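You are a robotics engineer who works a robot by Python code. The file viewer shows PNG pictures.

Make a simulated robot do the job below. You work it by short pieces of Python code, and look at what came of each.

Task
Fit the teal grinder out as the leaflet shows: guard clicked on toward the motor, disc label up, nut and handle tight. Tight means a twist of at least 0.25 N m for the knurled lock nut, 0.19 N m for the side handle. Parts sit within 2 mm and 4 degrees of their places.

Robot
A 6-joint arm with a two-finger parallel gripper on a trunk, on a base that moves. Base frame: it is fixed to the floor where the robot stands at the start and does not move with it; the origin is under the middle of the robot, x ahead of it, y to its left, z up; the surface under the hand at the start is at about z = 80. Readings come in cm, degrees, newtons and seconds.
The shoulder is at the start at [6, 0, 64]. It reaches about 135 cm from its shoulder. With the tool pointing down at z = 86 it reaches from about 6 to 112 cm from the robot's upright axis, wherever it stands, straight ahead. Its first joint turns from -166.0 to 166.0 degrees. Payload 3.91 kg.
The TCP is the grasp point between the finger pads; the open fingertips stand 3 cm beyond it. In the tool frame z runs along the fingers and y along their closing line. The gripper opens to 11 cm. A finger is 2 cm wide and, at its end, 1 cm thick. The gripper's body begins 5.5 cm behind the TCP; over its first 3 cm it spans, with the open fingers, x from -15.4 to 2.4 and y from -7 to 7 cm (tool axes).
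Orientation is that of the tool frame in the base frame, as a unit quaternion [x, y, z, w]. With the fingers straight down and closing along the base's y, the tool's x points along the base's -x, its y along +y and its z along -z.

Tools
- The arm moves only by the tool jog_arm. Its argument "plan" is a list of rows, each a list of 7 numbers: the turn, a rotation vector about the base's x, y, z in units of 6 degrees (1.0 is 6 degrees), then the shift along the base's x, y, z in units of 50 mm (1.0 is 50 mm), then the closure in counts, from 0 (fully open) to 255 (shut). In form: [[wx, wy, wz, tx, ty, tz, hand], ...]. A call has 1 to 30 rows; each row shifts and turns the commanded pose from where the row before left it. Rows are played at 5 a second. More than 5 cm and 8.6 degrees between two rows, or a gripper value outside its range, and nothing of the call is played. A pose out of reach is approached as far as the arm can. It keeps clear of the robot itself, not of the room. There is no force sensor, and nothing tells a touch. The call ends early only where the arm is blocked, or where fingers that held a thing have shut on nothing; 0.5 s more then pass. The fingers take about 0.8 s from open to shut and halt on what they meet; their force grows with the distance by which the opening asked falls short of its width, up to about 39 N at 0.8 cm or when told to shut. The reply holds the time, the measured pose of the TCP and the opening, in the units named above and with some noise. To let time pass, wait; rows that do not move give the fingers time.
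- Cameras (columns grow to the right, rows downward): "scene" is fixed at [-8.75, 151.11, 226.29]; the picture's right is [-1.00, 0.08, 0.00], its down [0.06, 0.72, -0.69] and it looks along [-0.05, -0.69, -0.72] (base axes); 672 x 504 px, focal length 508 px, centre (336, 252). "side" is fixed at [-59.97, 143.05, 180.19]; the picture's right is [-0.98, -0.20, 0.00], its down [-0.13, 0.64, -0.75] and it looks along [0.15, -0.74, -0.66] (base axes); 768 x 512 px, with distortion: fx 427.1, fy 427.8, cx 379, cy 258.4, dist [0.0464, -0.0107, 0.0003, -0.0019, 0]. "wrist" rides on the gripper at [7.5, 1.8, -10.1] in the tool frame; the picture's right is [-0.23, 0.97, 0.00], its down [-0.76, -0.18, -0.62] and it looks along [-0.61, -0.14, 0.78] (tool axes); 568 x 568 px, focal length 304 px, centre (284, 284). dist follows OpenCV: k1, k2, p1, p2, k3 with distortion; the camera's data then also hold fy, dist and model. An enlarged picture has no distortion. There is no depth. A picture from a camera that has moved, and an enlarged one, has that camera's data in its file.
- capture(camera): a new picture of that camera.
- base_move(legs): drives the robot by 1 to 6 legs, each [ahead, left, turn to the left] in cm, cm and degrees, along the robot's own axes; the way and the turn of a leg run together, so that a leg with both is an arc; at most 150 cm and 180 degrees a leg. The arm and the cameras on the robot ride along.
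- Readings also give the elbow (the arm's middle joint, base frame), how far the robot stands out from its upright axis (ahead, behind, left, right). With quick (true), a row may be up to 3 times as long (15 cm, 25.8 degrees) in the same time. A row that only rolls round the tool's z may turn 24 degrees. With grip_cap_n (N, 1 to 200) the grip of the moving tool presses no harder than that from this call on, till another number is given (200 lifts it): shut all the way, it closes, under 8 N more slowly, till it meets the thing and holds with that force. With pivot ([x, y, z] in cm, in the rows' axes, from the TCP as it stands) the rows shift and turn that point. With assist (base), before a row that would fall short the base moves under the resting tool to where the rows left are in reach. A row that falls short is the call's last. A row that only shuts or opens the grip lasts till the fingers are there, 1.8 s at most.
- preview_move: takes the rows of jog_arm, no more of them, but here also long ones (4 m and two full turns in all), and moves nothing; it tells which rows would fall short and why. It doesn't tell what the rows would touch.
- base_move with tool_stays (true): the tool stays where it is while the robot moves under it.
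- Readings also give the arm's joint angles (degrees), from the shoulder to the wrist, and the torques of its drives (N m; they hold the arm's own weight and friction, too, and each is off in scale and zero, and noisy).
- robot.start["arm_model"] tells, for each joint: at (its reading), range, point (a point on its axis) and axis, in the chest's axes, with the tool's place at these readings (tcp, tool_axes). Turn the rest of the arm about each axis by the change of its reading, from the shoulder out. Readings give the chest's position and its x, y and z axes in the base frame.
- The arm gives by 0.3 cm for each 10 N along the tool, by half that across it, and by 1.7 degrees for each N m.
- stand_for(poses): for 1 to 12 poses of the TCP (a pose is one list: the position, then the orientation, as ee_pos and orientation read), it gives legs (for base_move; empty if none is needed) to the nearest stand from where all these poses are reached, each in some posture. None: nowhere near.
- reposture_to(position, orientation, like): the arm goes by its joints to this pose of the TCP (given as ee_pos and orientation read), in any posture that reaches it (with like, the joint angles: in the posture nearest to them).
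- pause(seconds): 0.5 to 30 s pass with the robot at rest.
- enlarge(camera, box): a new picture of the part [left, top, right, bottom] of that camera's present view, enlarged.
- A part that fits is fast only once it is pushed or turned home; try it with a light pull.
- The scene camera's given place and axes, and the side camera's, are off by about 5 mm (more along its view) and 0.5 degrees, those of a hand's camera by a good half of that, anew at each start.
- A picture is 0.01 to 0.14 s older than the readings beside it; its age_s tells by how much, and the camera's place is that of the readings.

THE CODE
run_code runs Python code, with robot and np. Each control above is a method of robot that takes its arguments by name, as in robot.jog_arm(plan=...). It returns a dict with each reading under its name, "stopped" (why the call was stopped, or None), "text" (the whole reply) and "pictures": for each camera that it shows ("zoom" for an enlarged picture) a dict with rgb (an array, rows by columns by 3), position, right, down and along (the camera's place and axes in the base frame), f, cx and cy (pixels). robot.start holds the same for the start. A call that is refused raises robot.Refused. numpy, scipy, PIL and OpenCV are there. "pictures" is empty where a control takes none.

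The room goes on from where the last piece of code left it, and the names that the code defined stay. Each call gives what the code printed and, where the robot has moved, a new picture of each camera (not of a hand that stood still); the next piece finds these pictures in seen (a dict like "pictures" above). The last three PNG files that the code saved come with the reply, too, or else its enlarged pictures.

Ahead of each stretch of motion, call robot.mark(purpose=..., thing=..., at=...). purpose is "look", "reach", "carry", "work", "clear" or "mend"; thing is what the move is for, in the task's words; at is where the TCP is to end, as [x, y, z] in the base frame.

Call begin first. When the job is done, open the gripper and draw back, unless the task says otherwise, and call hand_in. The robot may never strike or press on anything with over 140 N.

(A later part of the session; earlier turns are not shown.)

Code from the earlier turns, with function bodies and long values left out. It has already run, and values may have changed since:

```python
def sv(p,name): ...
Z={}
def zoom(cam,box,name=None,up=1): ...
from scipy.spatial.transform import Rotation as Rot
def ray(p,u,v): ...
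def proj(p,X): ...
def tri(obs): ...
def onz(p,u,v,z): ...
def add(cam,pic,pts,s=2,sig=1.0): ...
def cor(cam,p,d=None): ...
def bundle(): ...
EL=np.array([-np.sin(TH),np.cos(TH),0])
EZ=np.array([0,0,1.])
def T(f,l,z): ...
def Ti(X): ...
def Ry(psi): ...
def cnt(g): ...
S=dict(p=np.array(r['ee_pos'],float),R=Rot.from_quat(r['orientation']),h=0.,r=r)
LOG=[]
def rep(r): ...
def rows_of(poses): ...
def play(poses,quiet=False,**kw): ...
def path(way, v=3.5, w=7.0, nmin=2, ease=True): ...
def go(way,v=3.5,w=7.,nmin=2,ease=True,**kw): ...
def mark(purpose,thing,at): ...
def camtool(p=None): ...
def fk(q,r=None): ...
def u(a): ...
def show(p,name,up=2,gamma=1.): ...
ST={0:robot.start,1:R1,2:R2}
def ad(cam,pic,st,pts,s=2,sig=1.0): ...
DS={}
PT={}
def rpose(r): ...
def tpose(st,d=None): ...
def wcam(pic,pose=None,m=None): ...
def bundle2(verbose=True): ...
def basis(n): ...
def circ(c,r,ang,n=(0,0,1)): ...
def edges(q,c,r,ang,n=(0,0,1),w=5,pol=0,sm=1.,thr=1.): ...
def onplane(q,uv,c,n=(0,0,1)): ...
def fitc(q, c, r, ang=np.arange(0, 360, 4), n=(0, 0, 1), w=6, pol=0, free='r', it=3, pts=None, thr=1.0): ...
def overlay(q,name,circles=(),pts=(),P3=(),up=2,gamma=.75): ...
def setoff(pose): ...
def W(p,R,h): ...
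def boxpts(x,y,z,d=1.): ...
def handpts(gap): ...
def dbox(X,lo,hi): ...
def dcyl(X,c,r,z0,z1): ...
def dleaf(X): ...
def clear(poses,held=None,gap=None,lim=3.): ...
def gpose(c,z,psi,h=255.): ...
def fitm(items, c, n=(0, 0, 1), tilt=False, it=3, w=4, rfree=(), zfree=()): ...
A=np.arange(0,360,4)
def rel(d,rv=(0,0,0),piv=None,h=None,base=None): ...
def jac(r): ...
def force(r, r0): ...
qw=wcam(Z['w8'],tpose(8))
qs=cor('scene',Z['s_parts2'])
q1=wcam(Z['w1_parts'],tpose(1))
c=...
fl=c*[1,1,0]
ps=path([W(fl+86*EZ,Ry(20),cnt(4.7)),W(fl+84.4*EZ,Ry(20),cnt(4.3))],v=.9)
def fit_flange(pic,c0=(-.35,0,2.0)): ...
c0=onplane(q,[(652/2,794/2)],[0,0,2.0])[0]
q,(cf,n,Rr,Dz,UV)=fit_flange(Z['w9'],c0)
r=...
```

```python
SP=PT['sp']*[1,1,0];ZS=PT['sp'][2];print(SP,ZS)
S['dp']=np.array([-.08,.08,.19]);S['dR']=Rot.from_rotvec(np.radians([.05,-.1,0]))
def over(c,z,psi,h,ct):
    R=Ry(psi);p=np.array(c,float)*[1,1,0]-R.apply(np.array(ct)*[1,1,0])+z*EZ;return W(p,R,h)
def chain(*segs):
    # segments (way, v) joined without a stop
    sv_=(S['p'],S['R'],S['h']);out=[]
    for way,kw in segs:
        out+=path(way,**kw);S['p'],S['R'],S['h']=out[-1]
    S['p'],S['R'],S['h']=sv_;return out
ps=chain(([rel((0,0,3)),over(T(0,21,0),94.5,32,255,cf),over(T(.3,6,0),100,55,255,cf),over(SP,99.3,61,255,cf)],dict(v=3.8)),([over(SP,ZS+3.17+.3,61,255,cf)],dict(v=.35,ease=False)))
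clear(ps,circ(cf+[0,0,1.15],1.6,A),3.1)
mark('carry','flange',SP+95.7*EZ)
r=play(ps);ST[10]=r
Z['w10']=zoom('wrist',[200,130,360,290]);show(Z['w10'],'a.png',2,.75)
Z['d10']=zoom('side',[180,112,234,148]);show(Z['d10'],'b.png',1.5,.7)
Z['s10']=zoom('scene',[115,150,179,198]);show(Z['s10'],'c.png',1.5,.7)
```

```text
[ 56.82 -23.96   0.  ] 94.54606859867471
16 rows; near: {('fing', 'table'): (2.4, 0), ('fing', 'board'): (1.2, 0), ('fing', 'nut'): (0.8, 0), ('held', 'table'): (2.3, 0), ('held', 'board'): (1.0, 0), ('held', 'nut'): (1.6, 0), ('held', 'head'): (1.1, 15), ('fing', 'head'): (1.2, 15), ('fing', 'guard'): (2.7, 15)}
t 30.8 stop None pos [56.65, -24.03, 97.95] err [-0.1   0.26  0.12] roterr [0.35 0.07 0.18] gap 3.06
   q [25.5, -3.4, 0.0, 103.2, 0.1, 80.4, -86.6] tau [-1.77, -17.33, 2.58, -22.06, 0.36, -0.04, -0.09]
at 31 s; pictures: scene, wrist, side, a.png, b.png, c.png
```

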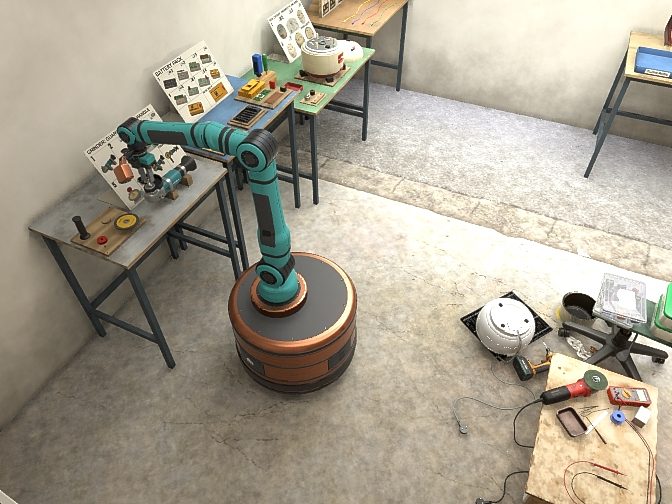

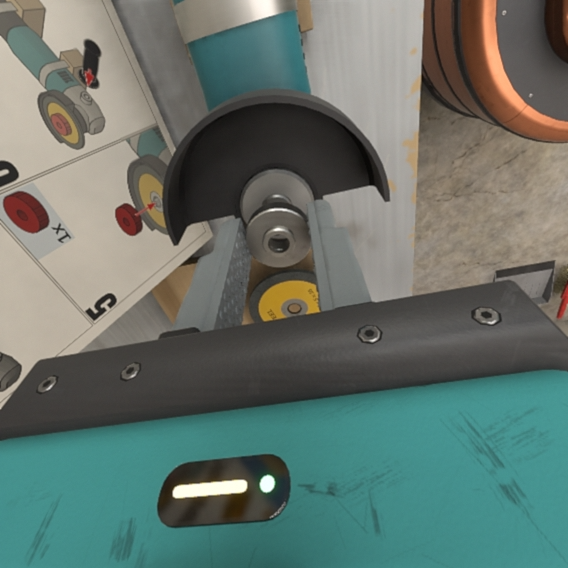

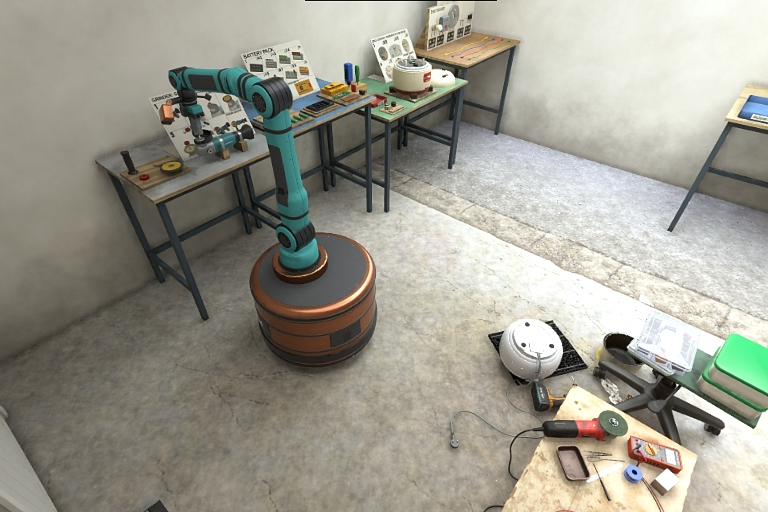

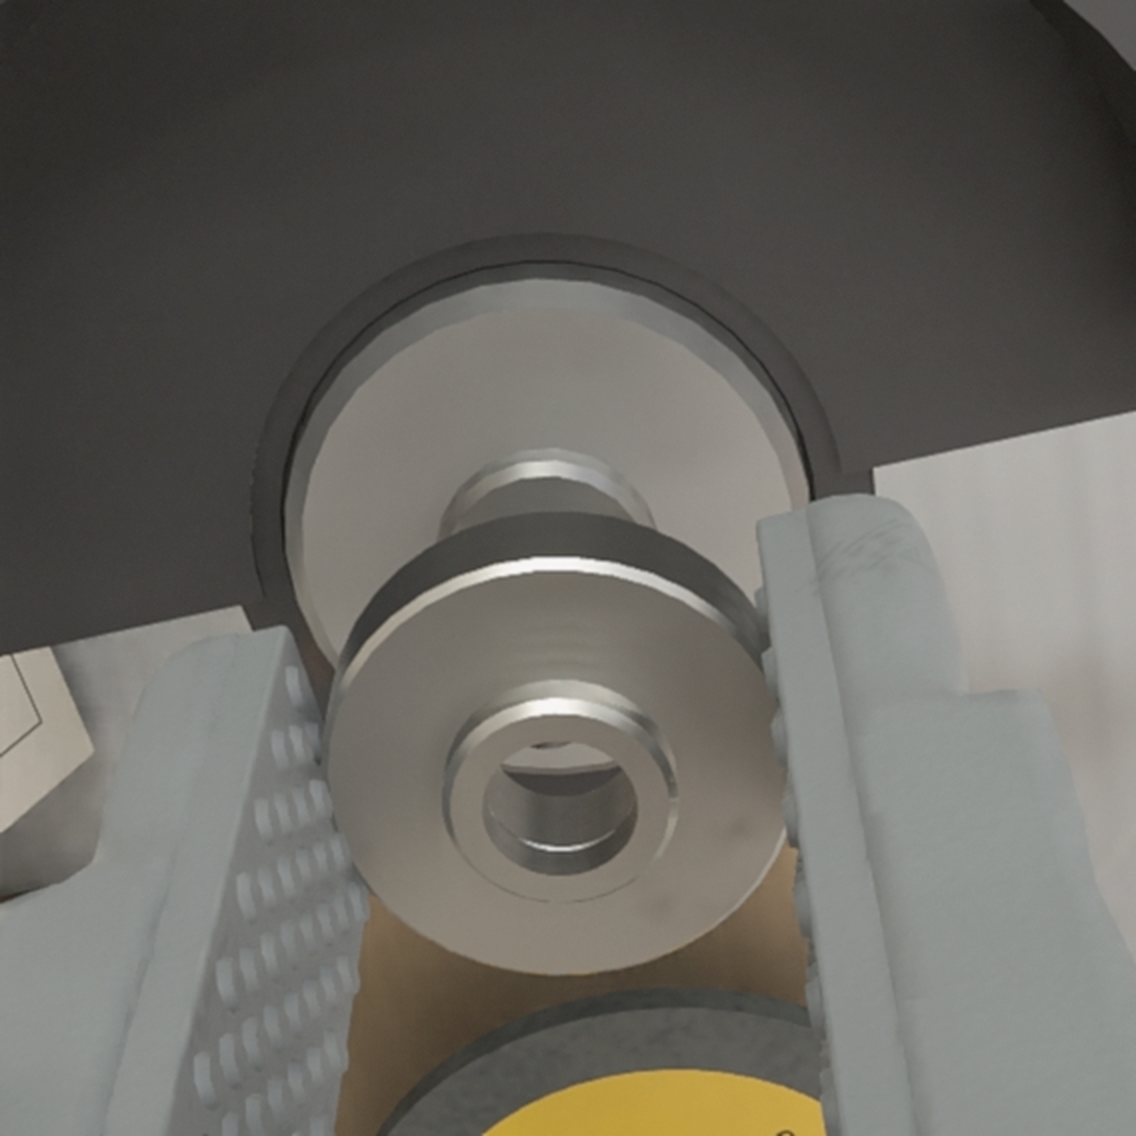

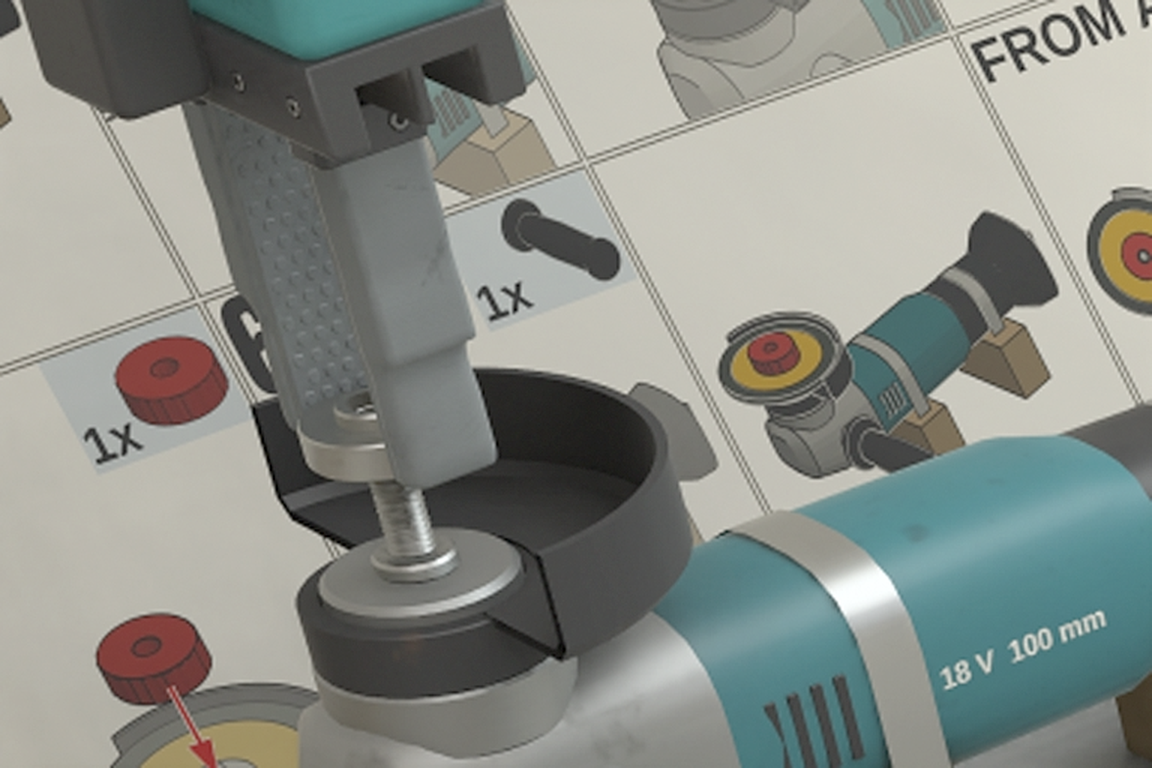

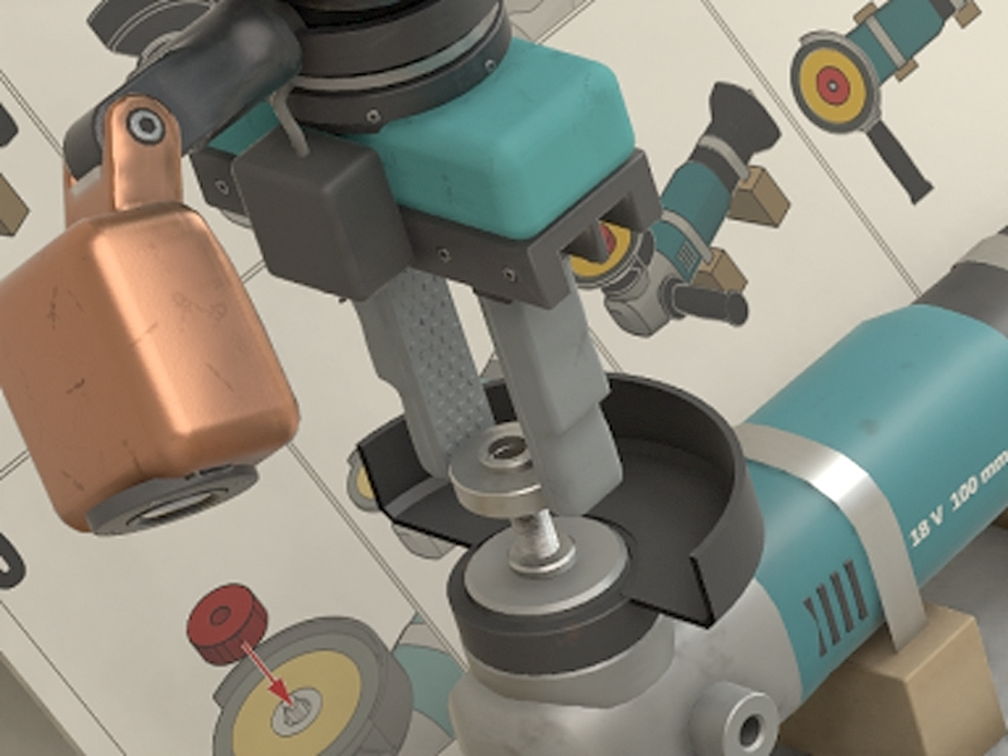

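```python
Z['w10b']=zoom('wrist',[140,60,410,330]);show(Z['w10b'],'b.png',2,.7)
ad('wrist',Z['w10'],10,dict(lBL=(94,751),j5=(41,722),fl10=(560,808)))
ad('scene',Z['s10'],10,dict(T_cu=(147,124),T_a=(490,65),fl10=(507,447)),s=1.5)
q1=wcam(Z['w1_head'],tpose(1));q4=wcam(Z['w4'],tpose(4))
c,n,Rr,Dz,UV=fitm([(q1,'tip',.4,0,A,0),(q4,'tip',.4,0,A,0),(q1,'col',1.95,-2.3,A,0),(q4,'col',1.95,-2.3,np.arange(-60,110,3),-1),(cor('side',Z['d10']),'col',1.95,-2.3,np.arange(60,190,4),1),(cor('scene',Z['s10']),'col',1.95,-2.3,np.arange(50,180,4),1)],PT['sp'],rfree=['tip','col'],zfree=['col'],w=2.5)
q,(cf,n,_,_,UV)=fit_flange(Z['w10'],cf)
tp,tR=tpose(10);nt=tR.inv().apply(EZ)
cc,rr,uv,e=fitc(q,tR.inv().apply(SP+(ZS-2.3)*EZ-tp),Rr['col'],np.arange(-100,100,3),nt,w=2,pts=np.array([(552,308),(302,520),(790,480),(370,378),(720,368),(320,625)])/2,free='z',thr=.5);print('collar in tool',cc,rr,e,'by readings',tR.inv().apply(SP+(ZS-2.3)*EZ-tp))
tip=cc+2.3*nt;print('tip',tip,'flange bottom',cf+[0,0,1.15],'move',tR.apply(tip-cf-[0,0,1.15]))
overlay(q,'a.png',[(cc,rr,nt),(tip,.4,nt),(cf,.511),(cf+[0,0,1.15],.511)],uv)
```

```text
c [ 56.828 -23.965  94.569] n(deg) [ 0.   0.  57.3] {'tip': 0.402, 'col': 1.948} {'tip': 0.0, 'col': -2.398} med 0.27 [70, 90, 89, 16, 33, 33]
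c [-0.264 -0.003  1.96 ] n(deg) [  0.    0.  -57.3] {'hole': 0.511, 'face': 1.544, 'rim': 1.598} {'hole': 0.0, 'face': -0.35, 'rim': -0.413} med 0.29 [74, 34, 34, 34]
collar in tool [-0.2  -0.13  5.84] 1.9478913182550845 0.00278034769163904 by readings [-0.12 -0.14  5.7 ]
tip [-0.21 -0.12  3.54] flange bottom [-0.26 -0.    3.11] move [ 0.07 -0.11 -0.43]
at 31 s; pictures: b.png, a.png
```

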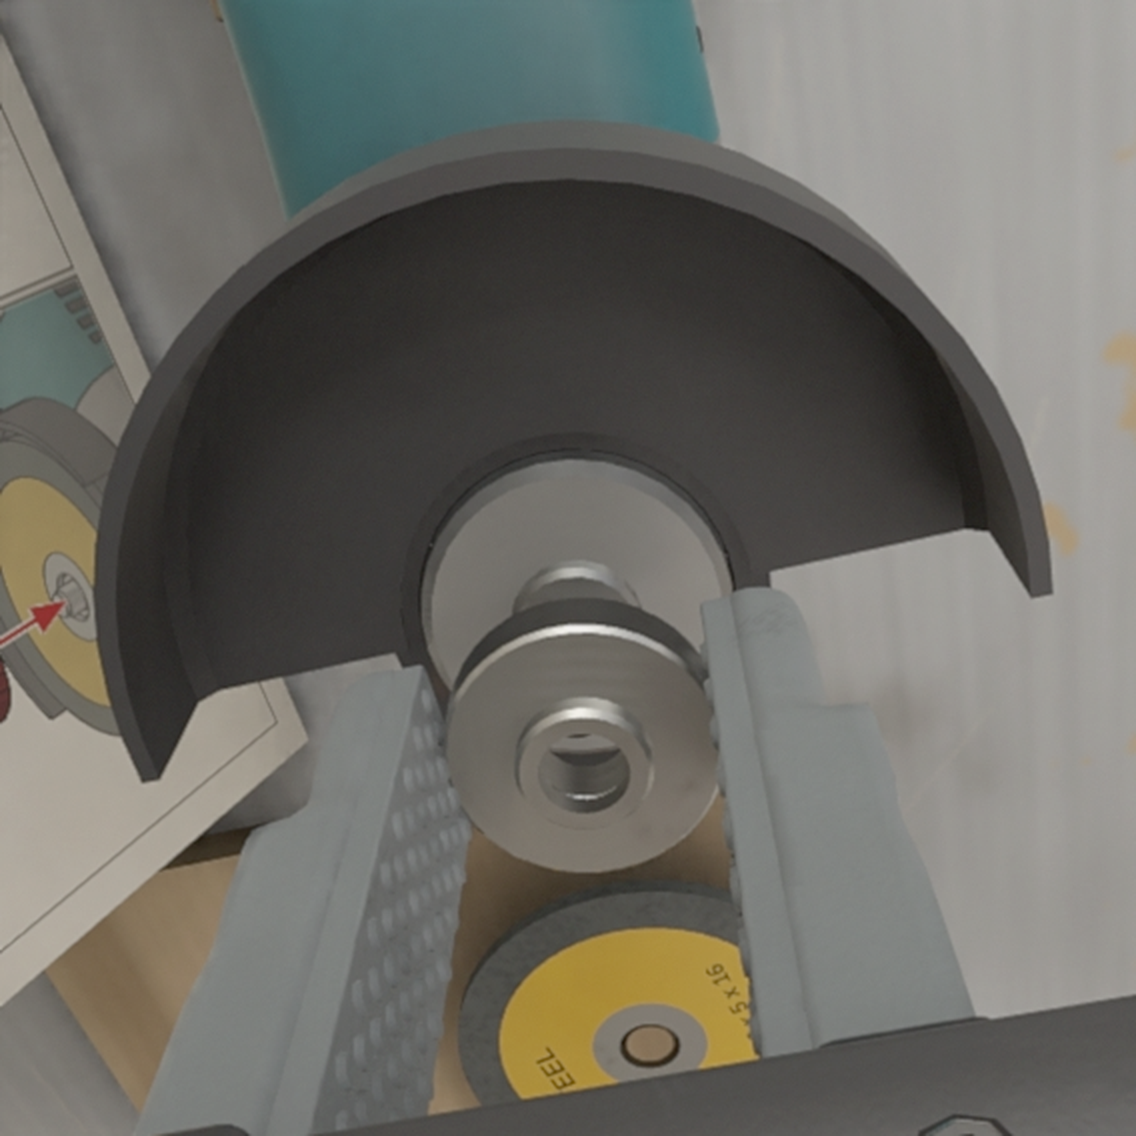

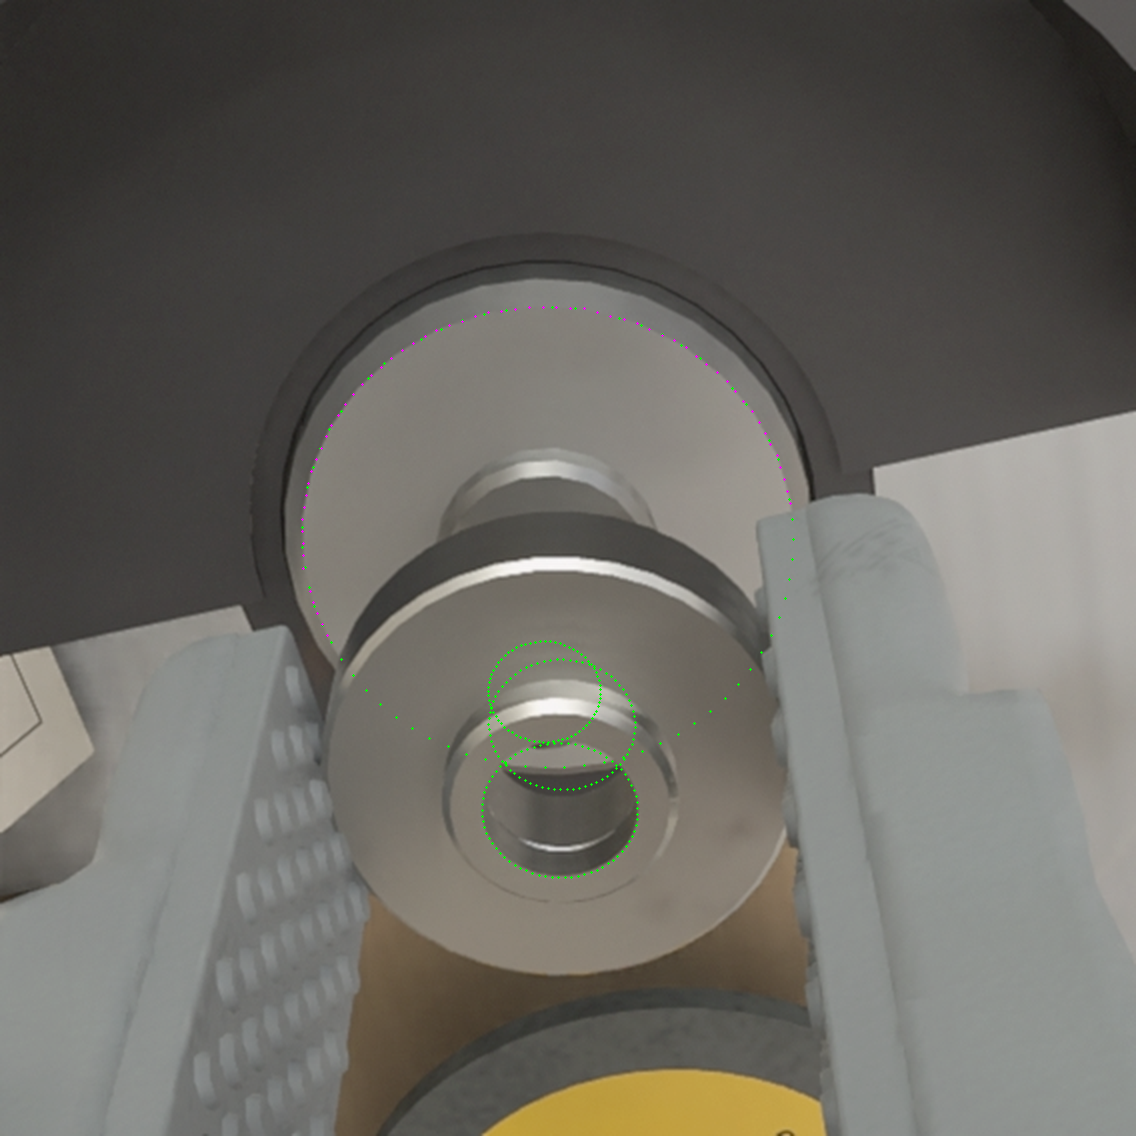

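```python
ad('wrist',Z['w10b'],10,dict(G_far=(150,780),G_near=(1042,595),disc=(650,1046),j56=(74,271)))
ad('scene',Z['s10'],10,dict(G_far=(361,446),G_near=(693,557),hole=(750,727)),s=1.5)
ad('side',Z['d10'],10,dict(G_far=(255,404),G_near=(540,556)),s=1.5,sig=1.3)
bundle2();print(PT['sp'],PT['fl10'],PT['sp']-PT['fl10'],Ti(PT['G_far']),Ti(PT['G_near']))
tp,tR=tpose(10);print(tR.inv().apply(PT['fl10']-tp),tR.inv().apply(PT['sp']-tp),np.degrees(tR.apply([0,0,1])))
```

```text
rms 0.6962692280808999 [('scene', 'sp', 0, 2.8), ('scene', 'f3', 0, 1.8), ('side', 'bNt', 0, 1.7), ('side', 'sp', 4, 1.7), ('wrist', 'f3', 4, 1.6), ('wrist', 'lBL', 1, 1.6)]
{'scene': array([ 0.16,  0.08,  0.66,  0.43, -0.17, -0.13]), 'side': array([ 0.02, -0.17, -0.04,  0.38,  0.18, -0.07]), 'mount': array([-0.61,  0.14, -0.19,  0.02, -0.12,  0.19]), 'fin': array([0.96, 0.08, 3.  ])}
{0: array([ 0.  ,  0.04,  0.04,  0.07, -0.09, -0.08]), 1: array([-0.01,  0.02, -0.01,  0.01,  0.1 , -0.05]), 2: array([-0.  , -0.05, -0.08,  0.01, -0.03, -0.1 ]), 4: array([ 0.08,  0.02,  0.04, -0.12,  0.08,  0.09]), 8: array([-0.05,  0.06, -0.05,  0.02, -0.03,  0.04]), 10: array([-0.01, -0.09,  0.06,  0.01,  0.09, -0.04])}
sd mount [0.03 0.02 0.06 0.07 0.11 0.07]
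[ 56.82 -23.94  94.54] [ 56.76 -23.88  96.01] [ 0.05 -0.06 -1.47] [ 6.21 -0.1  94.19] [-4.94  0.01 94.15]
[-0.26 -0.01  2.  ] [-0.23 -0.09  3.47] [ -0.27   0.31 -57.29]
at 31 s; pictures: none, as the robot has not moved
```

```python
r0=S['r']
w1=rel((.06,-.09,-.12));r=go([w1,rel((0,0,-.65),base=w1)],v=.16,ease=False);force(r,r0)
Z['w11']=zoom('wrist',[200,130,360,290]);show(Z['w11'],'a.png',1.5,.75)
Z['s11']=zoom('scene',[115,150,179,198]);show(Z['s11'],'c.png',1.5,.7)
```

```text
t 32.3 stop None pos [56.63, -24.17, 97.29] err [-0.18  0.21  0.23] roterr [0.35 0.07 0.18] gap 3.06
   q [25.7, -3.2, 0.0, 103.7, 0.2, 79.6, -86.8] tau [-0.81, -16.47, 2.55, -20.87, -0.11, -0.34, -0.19]
   dtau [ 0.96  0.86  1.19 -0.47 -0.3  -0.1 ] F [-1.28 -1.29 -1.89] F(f,l,z) [-0.49 -1.75 -1.89]
at 32 s; pictures: scene, wrist, side, a.png, c.png
```

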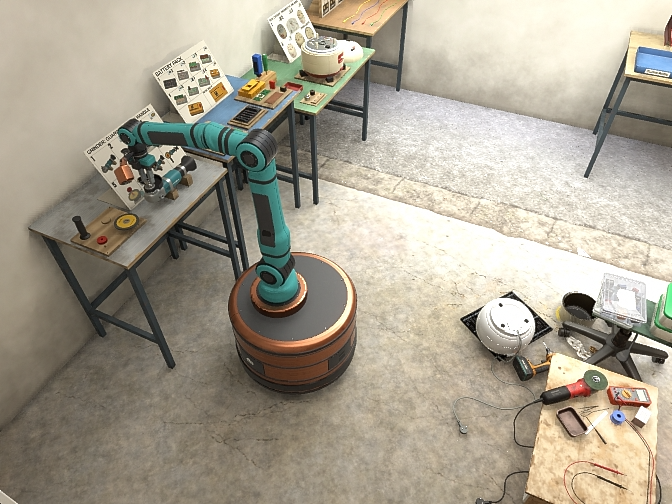

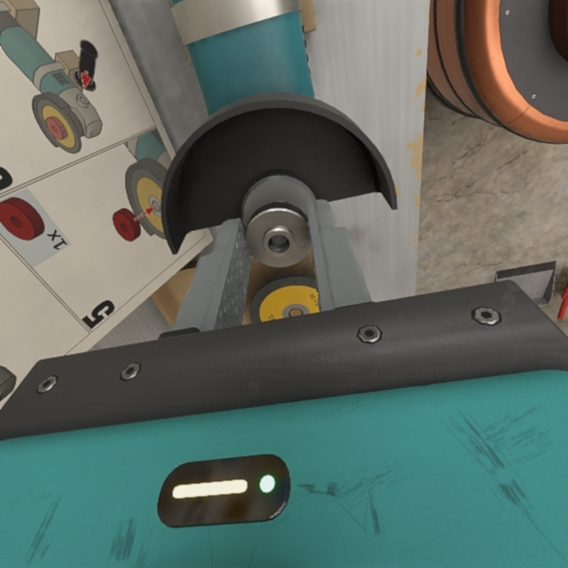

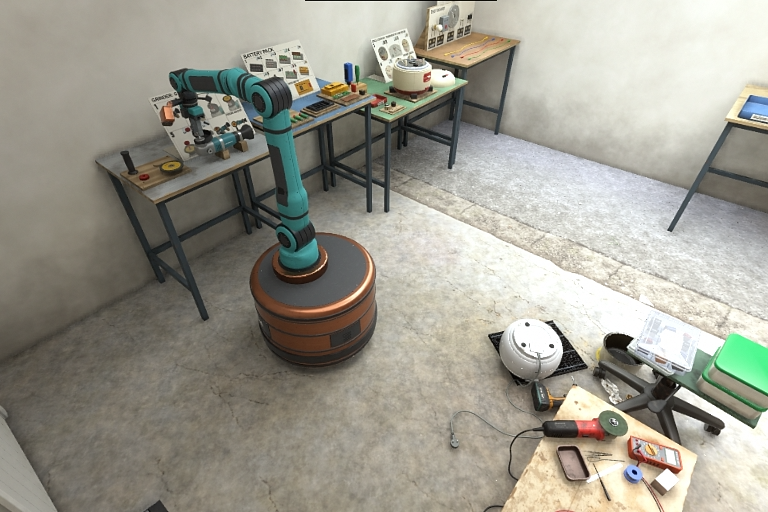

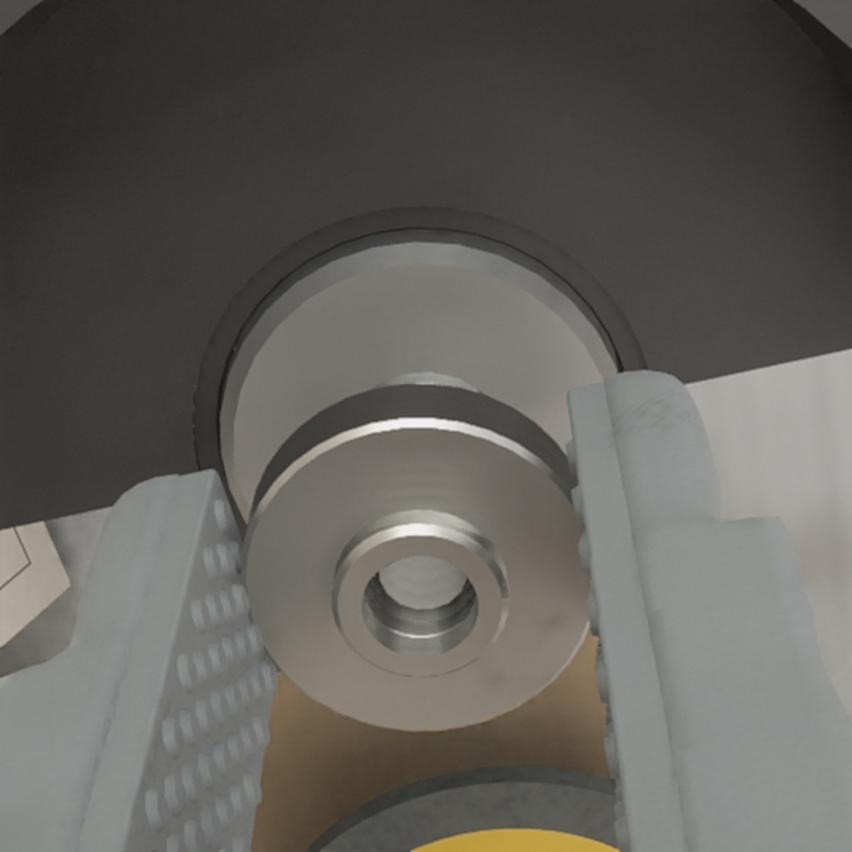

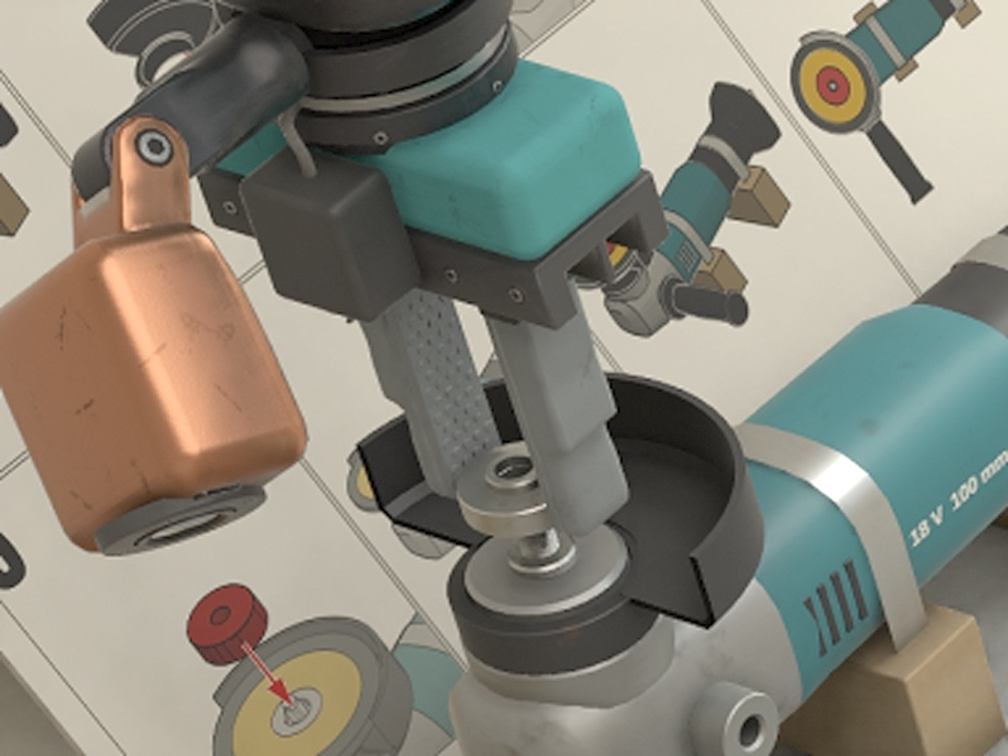

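```python
r=go([rel((0,0,-2.0))],v=.35);force(r,r0);ST[12]=r
Z['w12']=zoom('wrist',[200,130,360,290]);show(Z['w12'],'a.png',1.5,.75)
Z['d12']=zoom('side',[180,112,234,148]);show(Z['d12'],'b.png',1.5,.7)
```

```text
t 34.0 stop None pos [56.7, -24.28, 95.68] err [-0.11  0.1   0.62] roterr [ 0.4  -0.02  0.18] gap 3.06
   q [25.7, -3.0, 0.0, 105.2, 0.2, 77.8, -86.8] tau [-0.41, -12.8, 2.46, -15.62, 0.07, -0.22, -0.24]
   dtau [ 1.36  4.53  6.44 -0.29 -0.18 -0.15] F [ -4.18  -0.7  -10.07] F(f,l,z) [ -3.32  -2.64 -10.07]
at 34 s; pictures: scene, wrist, side, a.png, b.png
```

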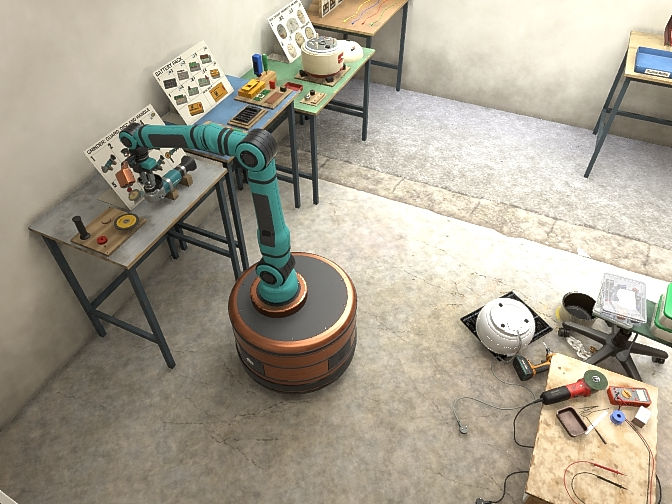

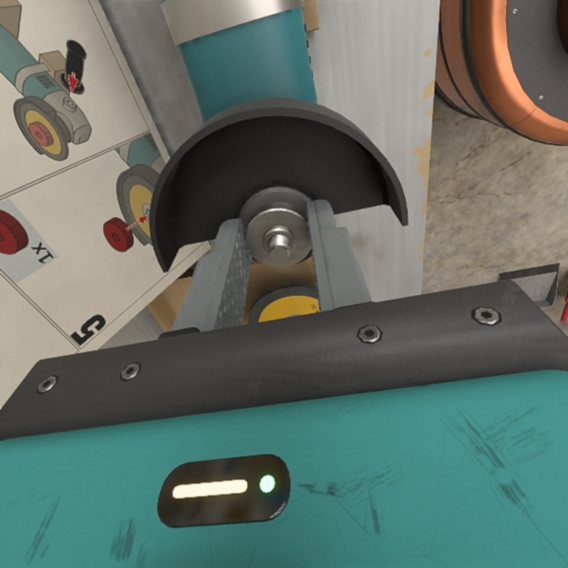

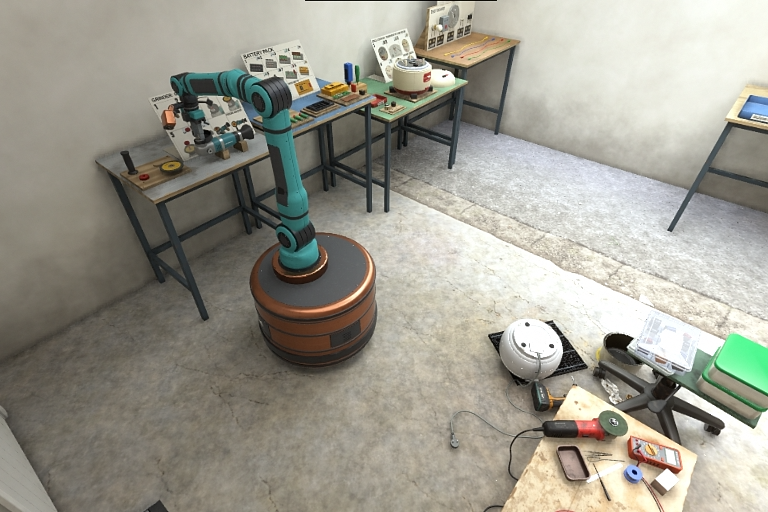

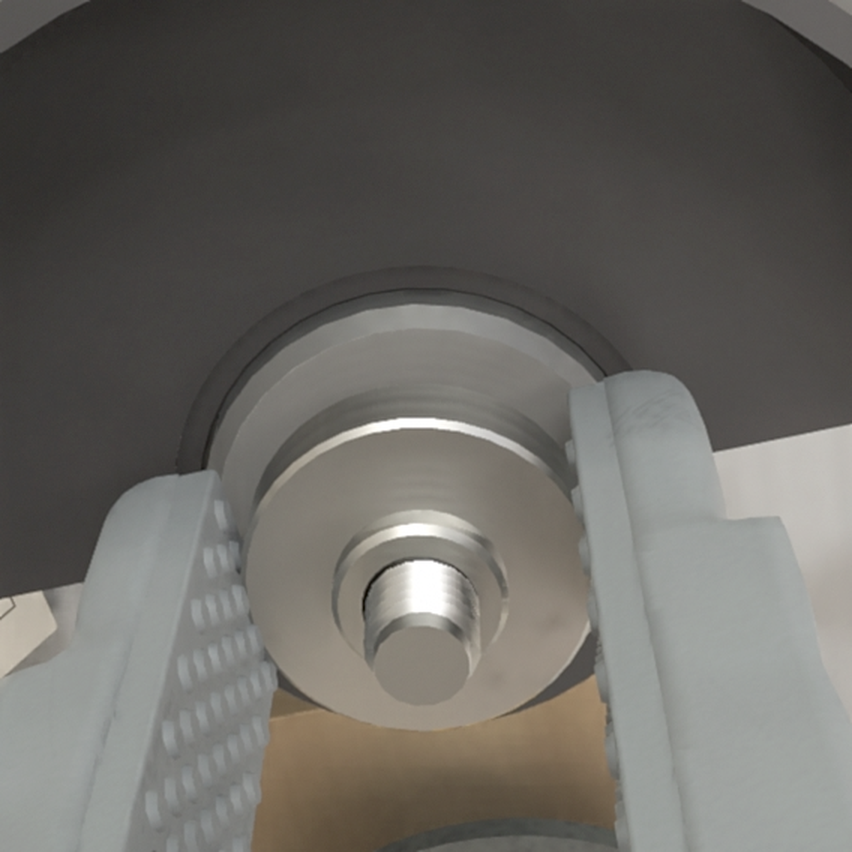

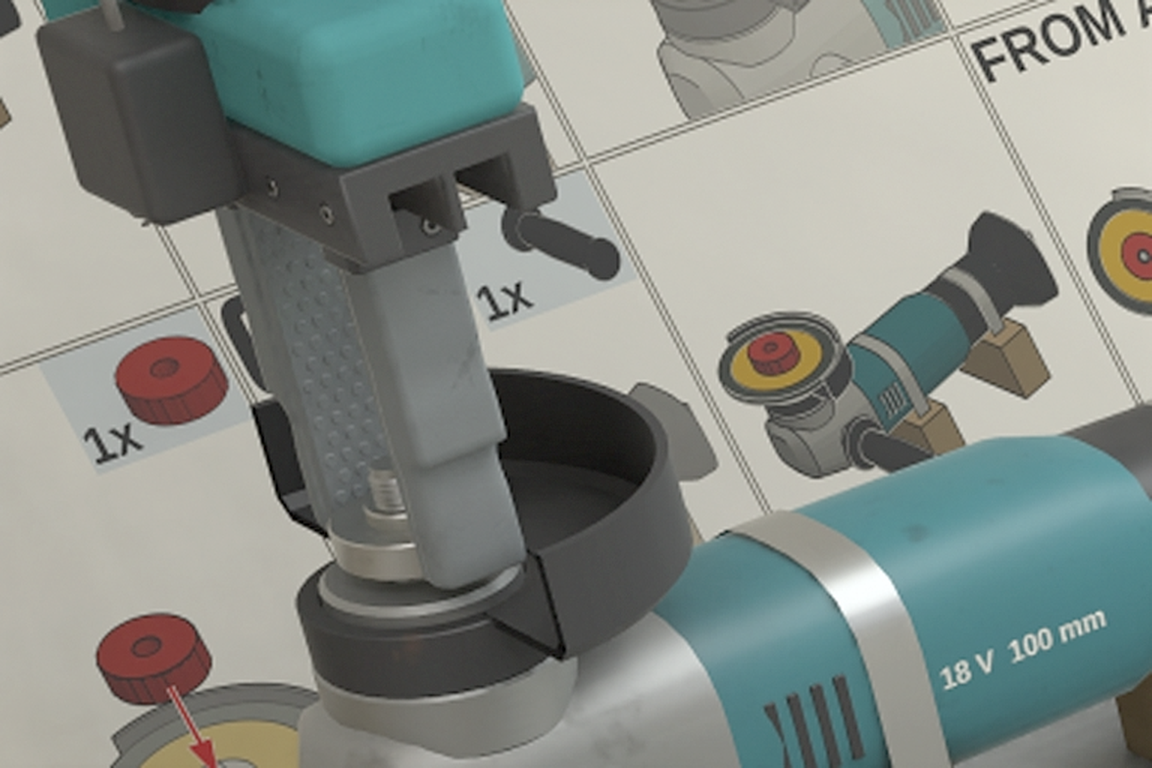

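```python
q1=wcam(Z['w1_head'],tpose(1));q4=wcam(Z['w4'],tpose(4))
for z in (92.45,92.55,92.65):
    print(fitc(q4,SP+z*EZ,.8,pts=np.array([(450,394),(305,535),(350,440),(545,445),(340,620),(562,490)])/2,it=1)[:2])
qd=cor('side',Z['d5']);overlay(qd,'a.png',[(SP+92.55*EZ,.8),(SP+92.15*EZ,1.95),(SP+94.55*EZ,.4)],up=2)
DS[12]=DS[10];q=wcam(Z['w12']);print(fitc(q,[-.27,0,1.2],.4,n=(0,0,-1),pts=np.array([(421,626),(374,665),(469,665),(421,706)])/1.5,free='r',w=2)[:2])
qa=wcam(Z['w1_parts'],tpose(1));qb=cor('scene',Z['s_parts2']);qc=cor('side',Z['d_parts']);qe=wcam(Z['w4r'],tpose(4))
c,n,DR,DZ,UV=fitm([(q,'lab',3.85,0,A,0) for q in(qa,qb,qc,qe)]+[(q,'hub',1.45,0,A,0) for q in(qa,qb,qc,qe)]+[(q,'hole',.8,0,A,1) for q in(qa,qe)]+[(qa,'rim',5,0,np.arange(-20,140,4),0)],PT['disc'],tilt=True,rfree=['lab','hub','hole','rim'],w=7)
overlay(qa,'b.png',[(c,DR[k]) for k in DR]+[(c-.5*EZ,DR['rim'])]);cd=c
```

```text
(array([ 56.84, -23.94,  92.45]), np.float64(0.8166888116438016))
(array([ 56.79, -23.95,  92.55]), np.float64(0.8115518633216136))
(array([ 56.74, -23.95,  92.65]), np.float64(0.8064152450842796))
(array([-0.37, -0.  ,  1.2 ]), np.float64(0.401760418555847))
c [ 66.129 -11.385  83.96 ] n(deg) [-0.02 -0.07 57.3 ] {'lab': 3.905, 'hub': 1.494, 'hole': 0.794, 'rim': 4.995} {'lab': 0.0, 'hub': 0.0, 'hole': 0.0, 'rim': 0.0} med 0.1 [90, 90, 90, 53, 90, 90, 90, 69, 90, 90, 40]
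at 34 s; pictures: a.png, b.png
```

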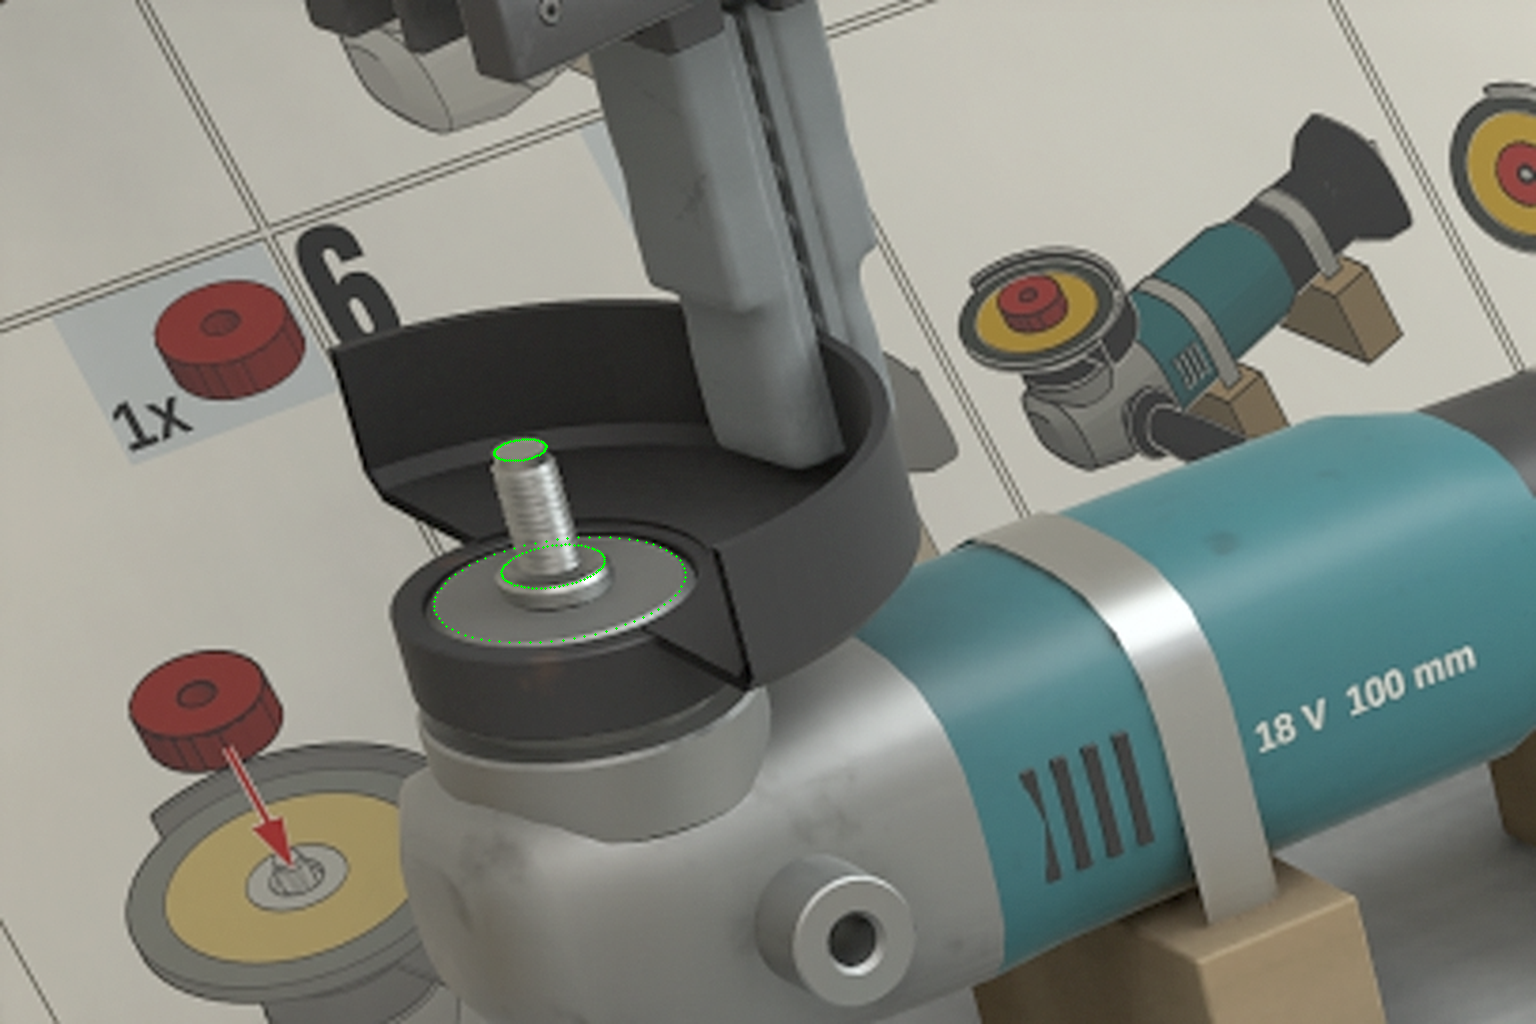

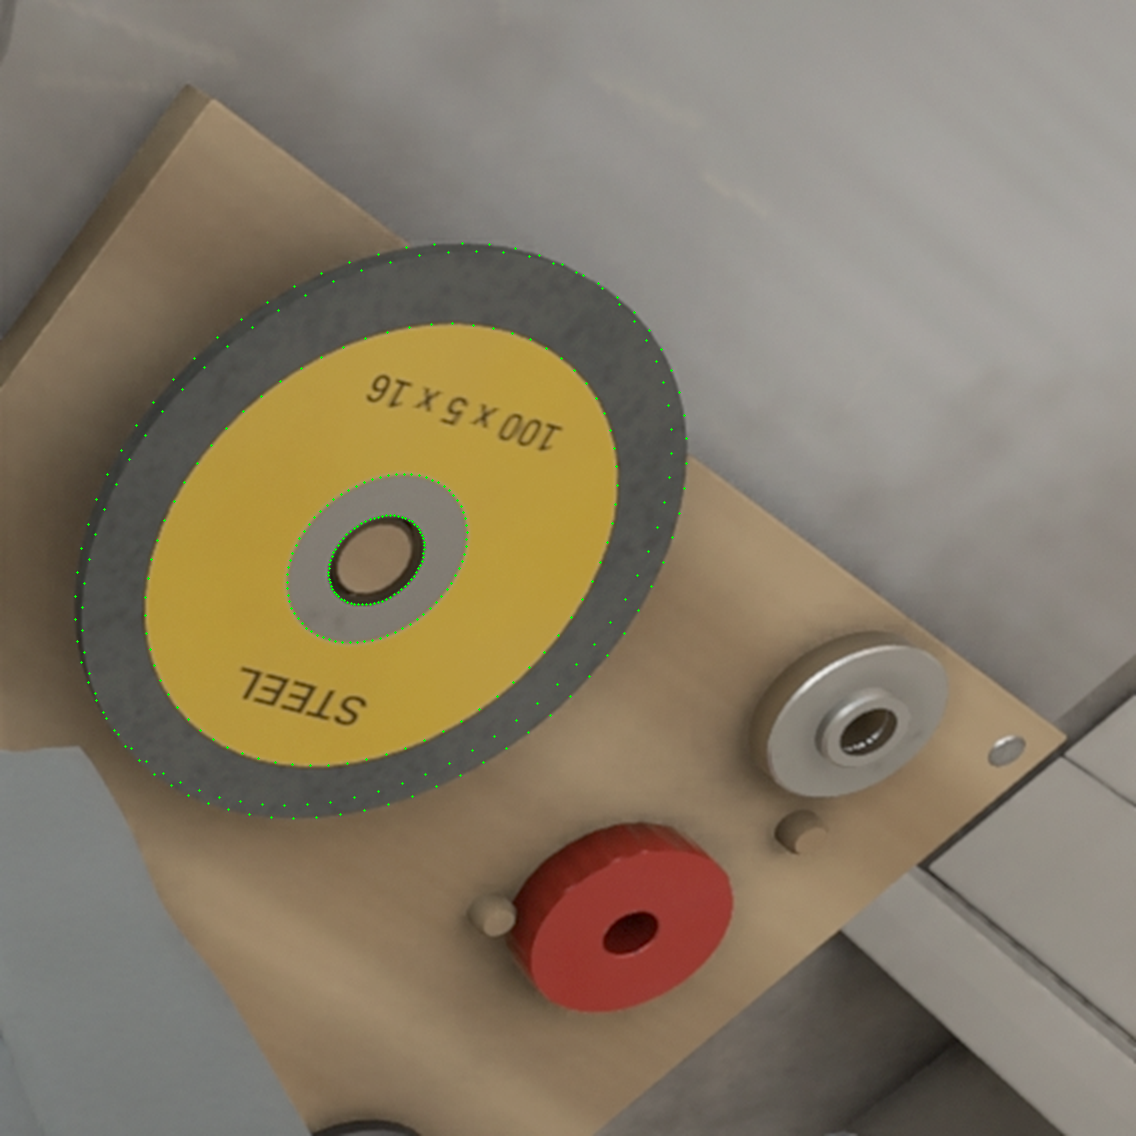

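```python
mark('clear','flange',np.array(S['r']['ee_pos'])+[0,0,3])
w0=rel((0,0,.4),h=cnt(4.6))
play([w0,w0],quiet=True)
S['dp']=np.array([-.18,.14,.15]);S['dR']=Rot.from_rotvec(np.radians([.15,.05,0.05]))
PSI_D=60.7;CT=np.array([1.22,0,0])
mark('reach','disc',over(cd,86.3,PSI_D,0,CT)[0]+S['dp'])
ps=chain(([rel((0,0,2.9),h=cnt(4.8)),W(T(1,5,98.6),Ry(PSI_D),cnt(8)),over(cd-.5*EL,92,PSI_D,0,CT),over(cd,88.8,PSI_D,0,CT)],dict(v=3.5)),([over(cd,87.45,PSI_D,0,CT)],dict(v=.45,ease=False)))
clear(ps)
r=play(ps);ST[13]=r
Z['w13']=zoom('wrist',[120,60,440,380])
def fit_disc(pic,c0,w=10,tilt=False,n=(0,0,-1)):
    q=wcam(pic)
    c,n1,_,_,_=fitm([(q,'lab',3.905,0,np.arange(-120,120,4),0),(q,'hub',1.494,0,A,0)],c0,n,w=w,it=2)
    return q,fitm([(q,'lab',3.905,0,A,0),(q,'hub',1.494,0,A,0)],c,n,tilt=tilt,w=3)
tp,tR=rpose(r);c0=tR.inv().apply(cd-tp);print(c0)
q,(c,n,_,_,UV)=fit_disc(Z['w13'],c0,tilt=True)
overlay(q,'a.png',[(c,DR[k],n) for k in DR])
```

```text
13 rows; near: {('fing', 'head'): (1.5, 0), ('fing', 'guard'): (1.8, 0), ('fing', 'disc'): (0.7, 12)}
t 37.8 stop None pos [66.61, -10.15, 87.53] err [-0.3   0.31  0.23] roterr [ 0.17 -0.21 -0.14] gap 10.97
   q [9.6, 3.4, 0.0, 106.8, 0.2, 69.3, -70.1] tau [-1.95, -21.67, 2.16, -21.06, 0.35, -0.25, -0.29]
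[ 1.32 -0.18  3.57]
c [ 1.339 -0.058  3.528] n(deg) [  0.    0.  -57.3] {'lab': 3.905, 'hub': 1.494} {'lab': 0.0, 'hub': 0.0} med 0.1 [60, 90]
c [ 1.342 -0.057  3.518] n(deg) [ -0.3   -0.21 -57.29] {'lab': 3.905, 'hub': 1.494} {'lab': 0.0, 'hub': 0.0} med 0.1 [90, 90]
at 38 s; pictures: scene, wrist, side, a.png
```

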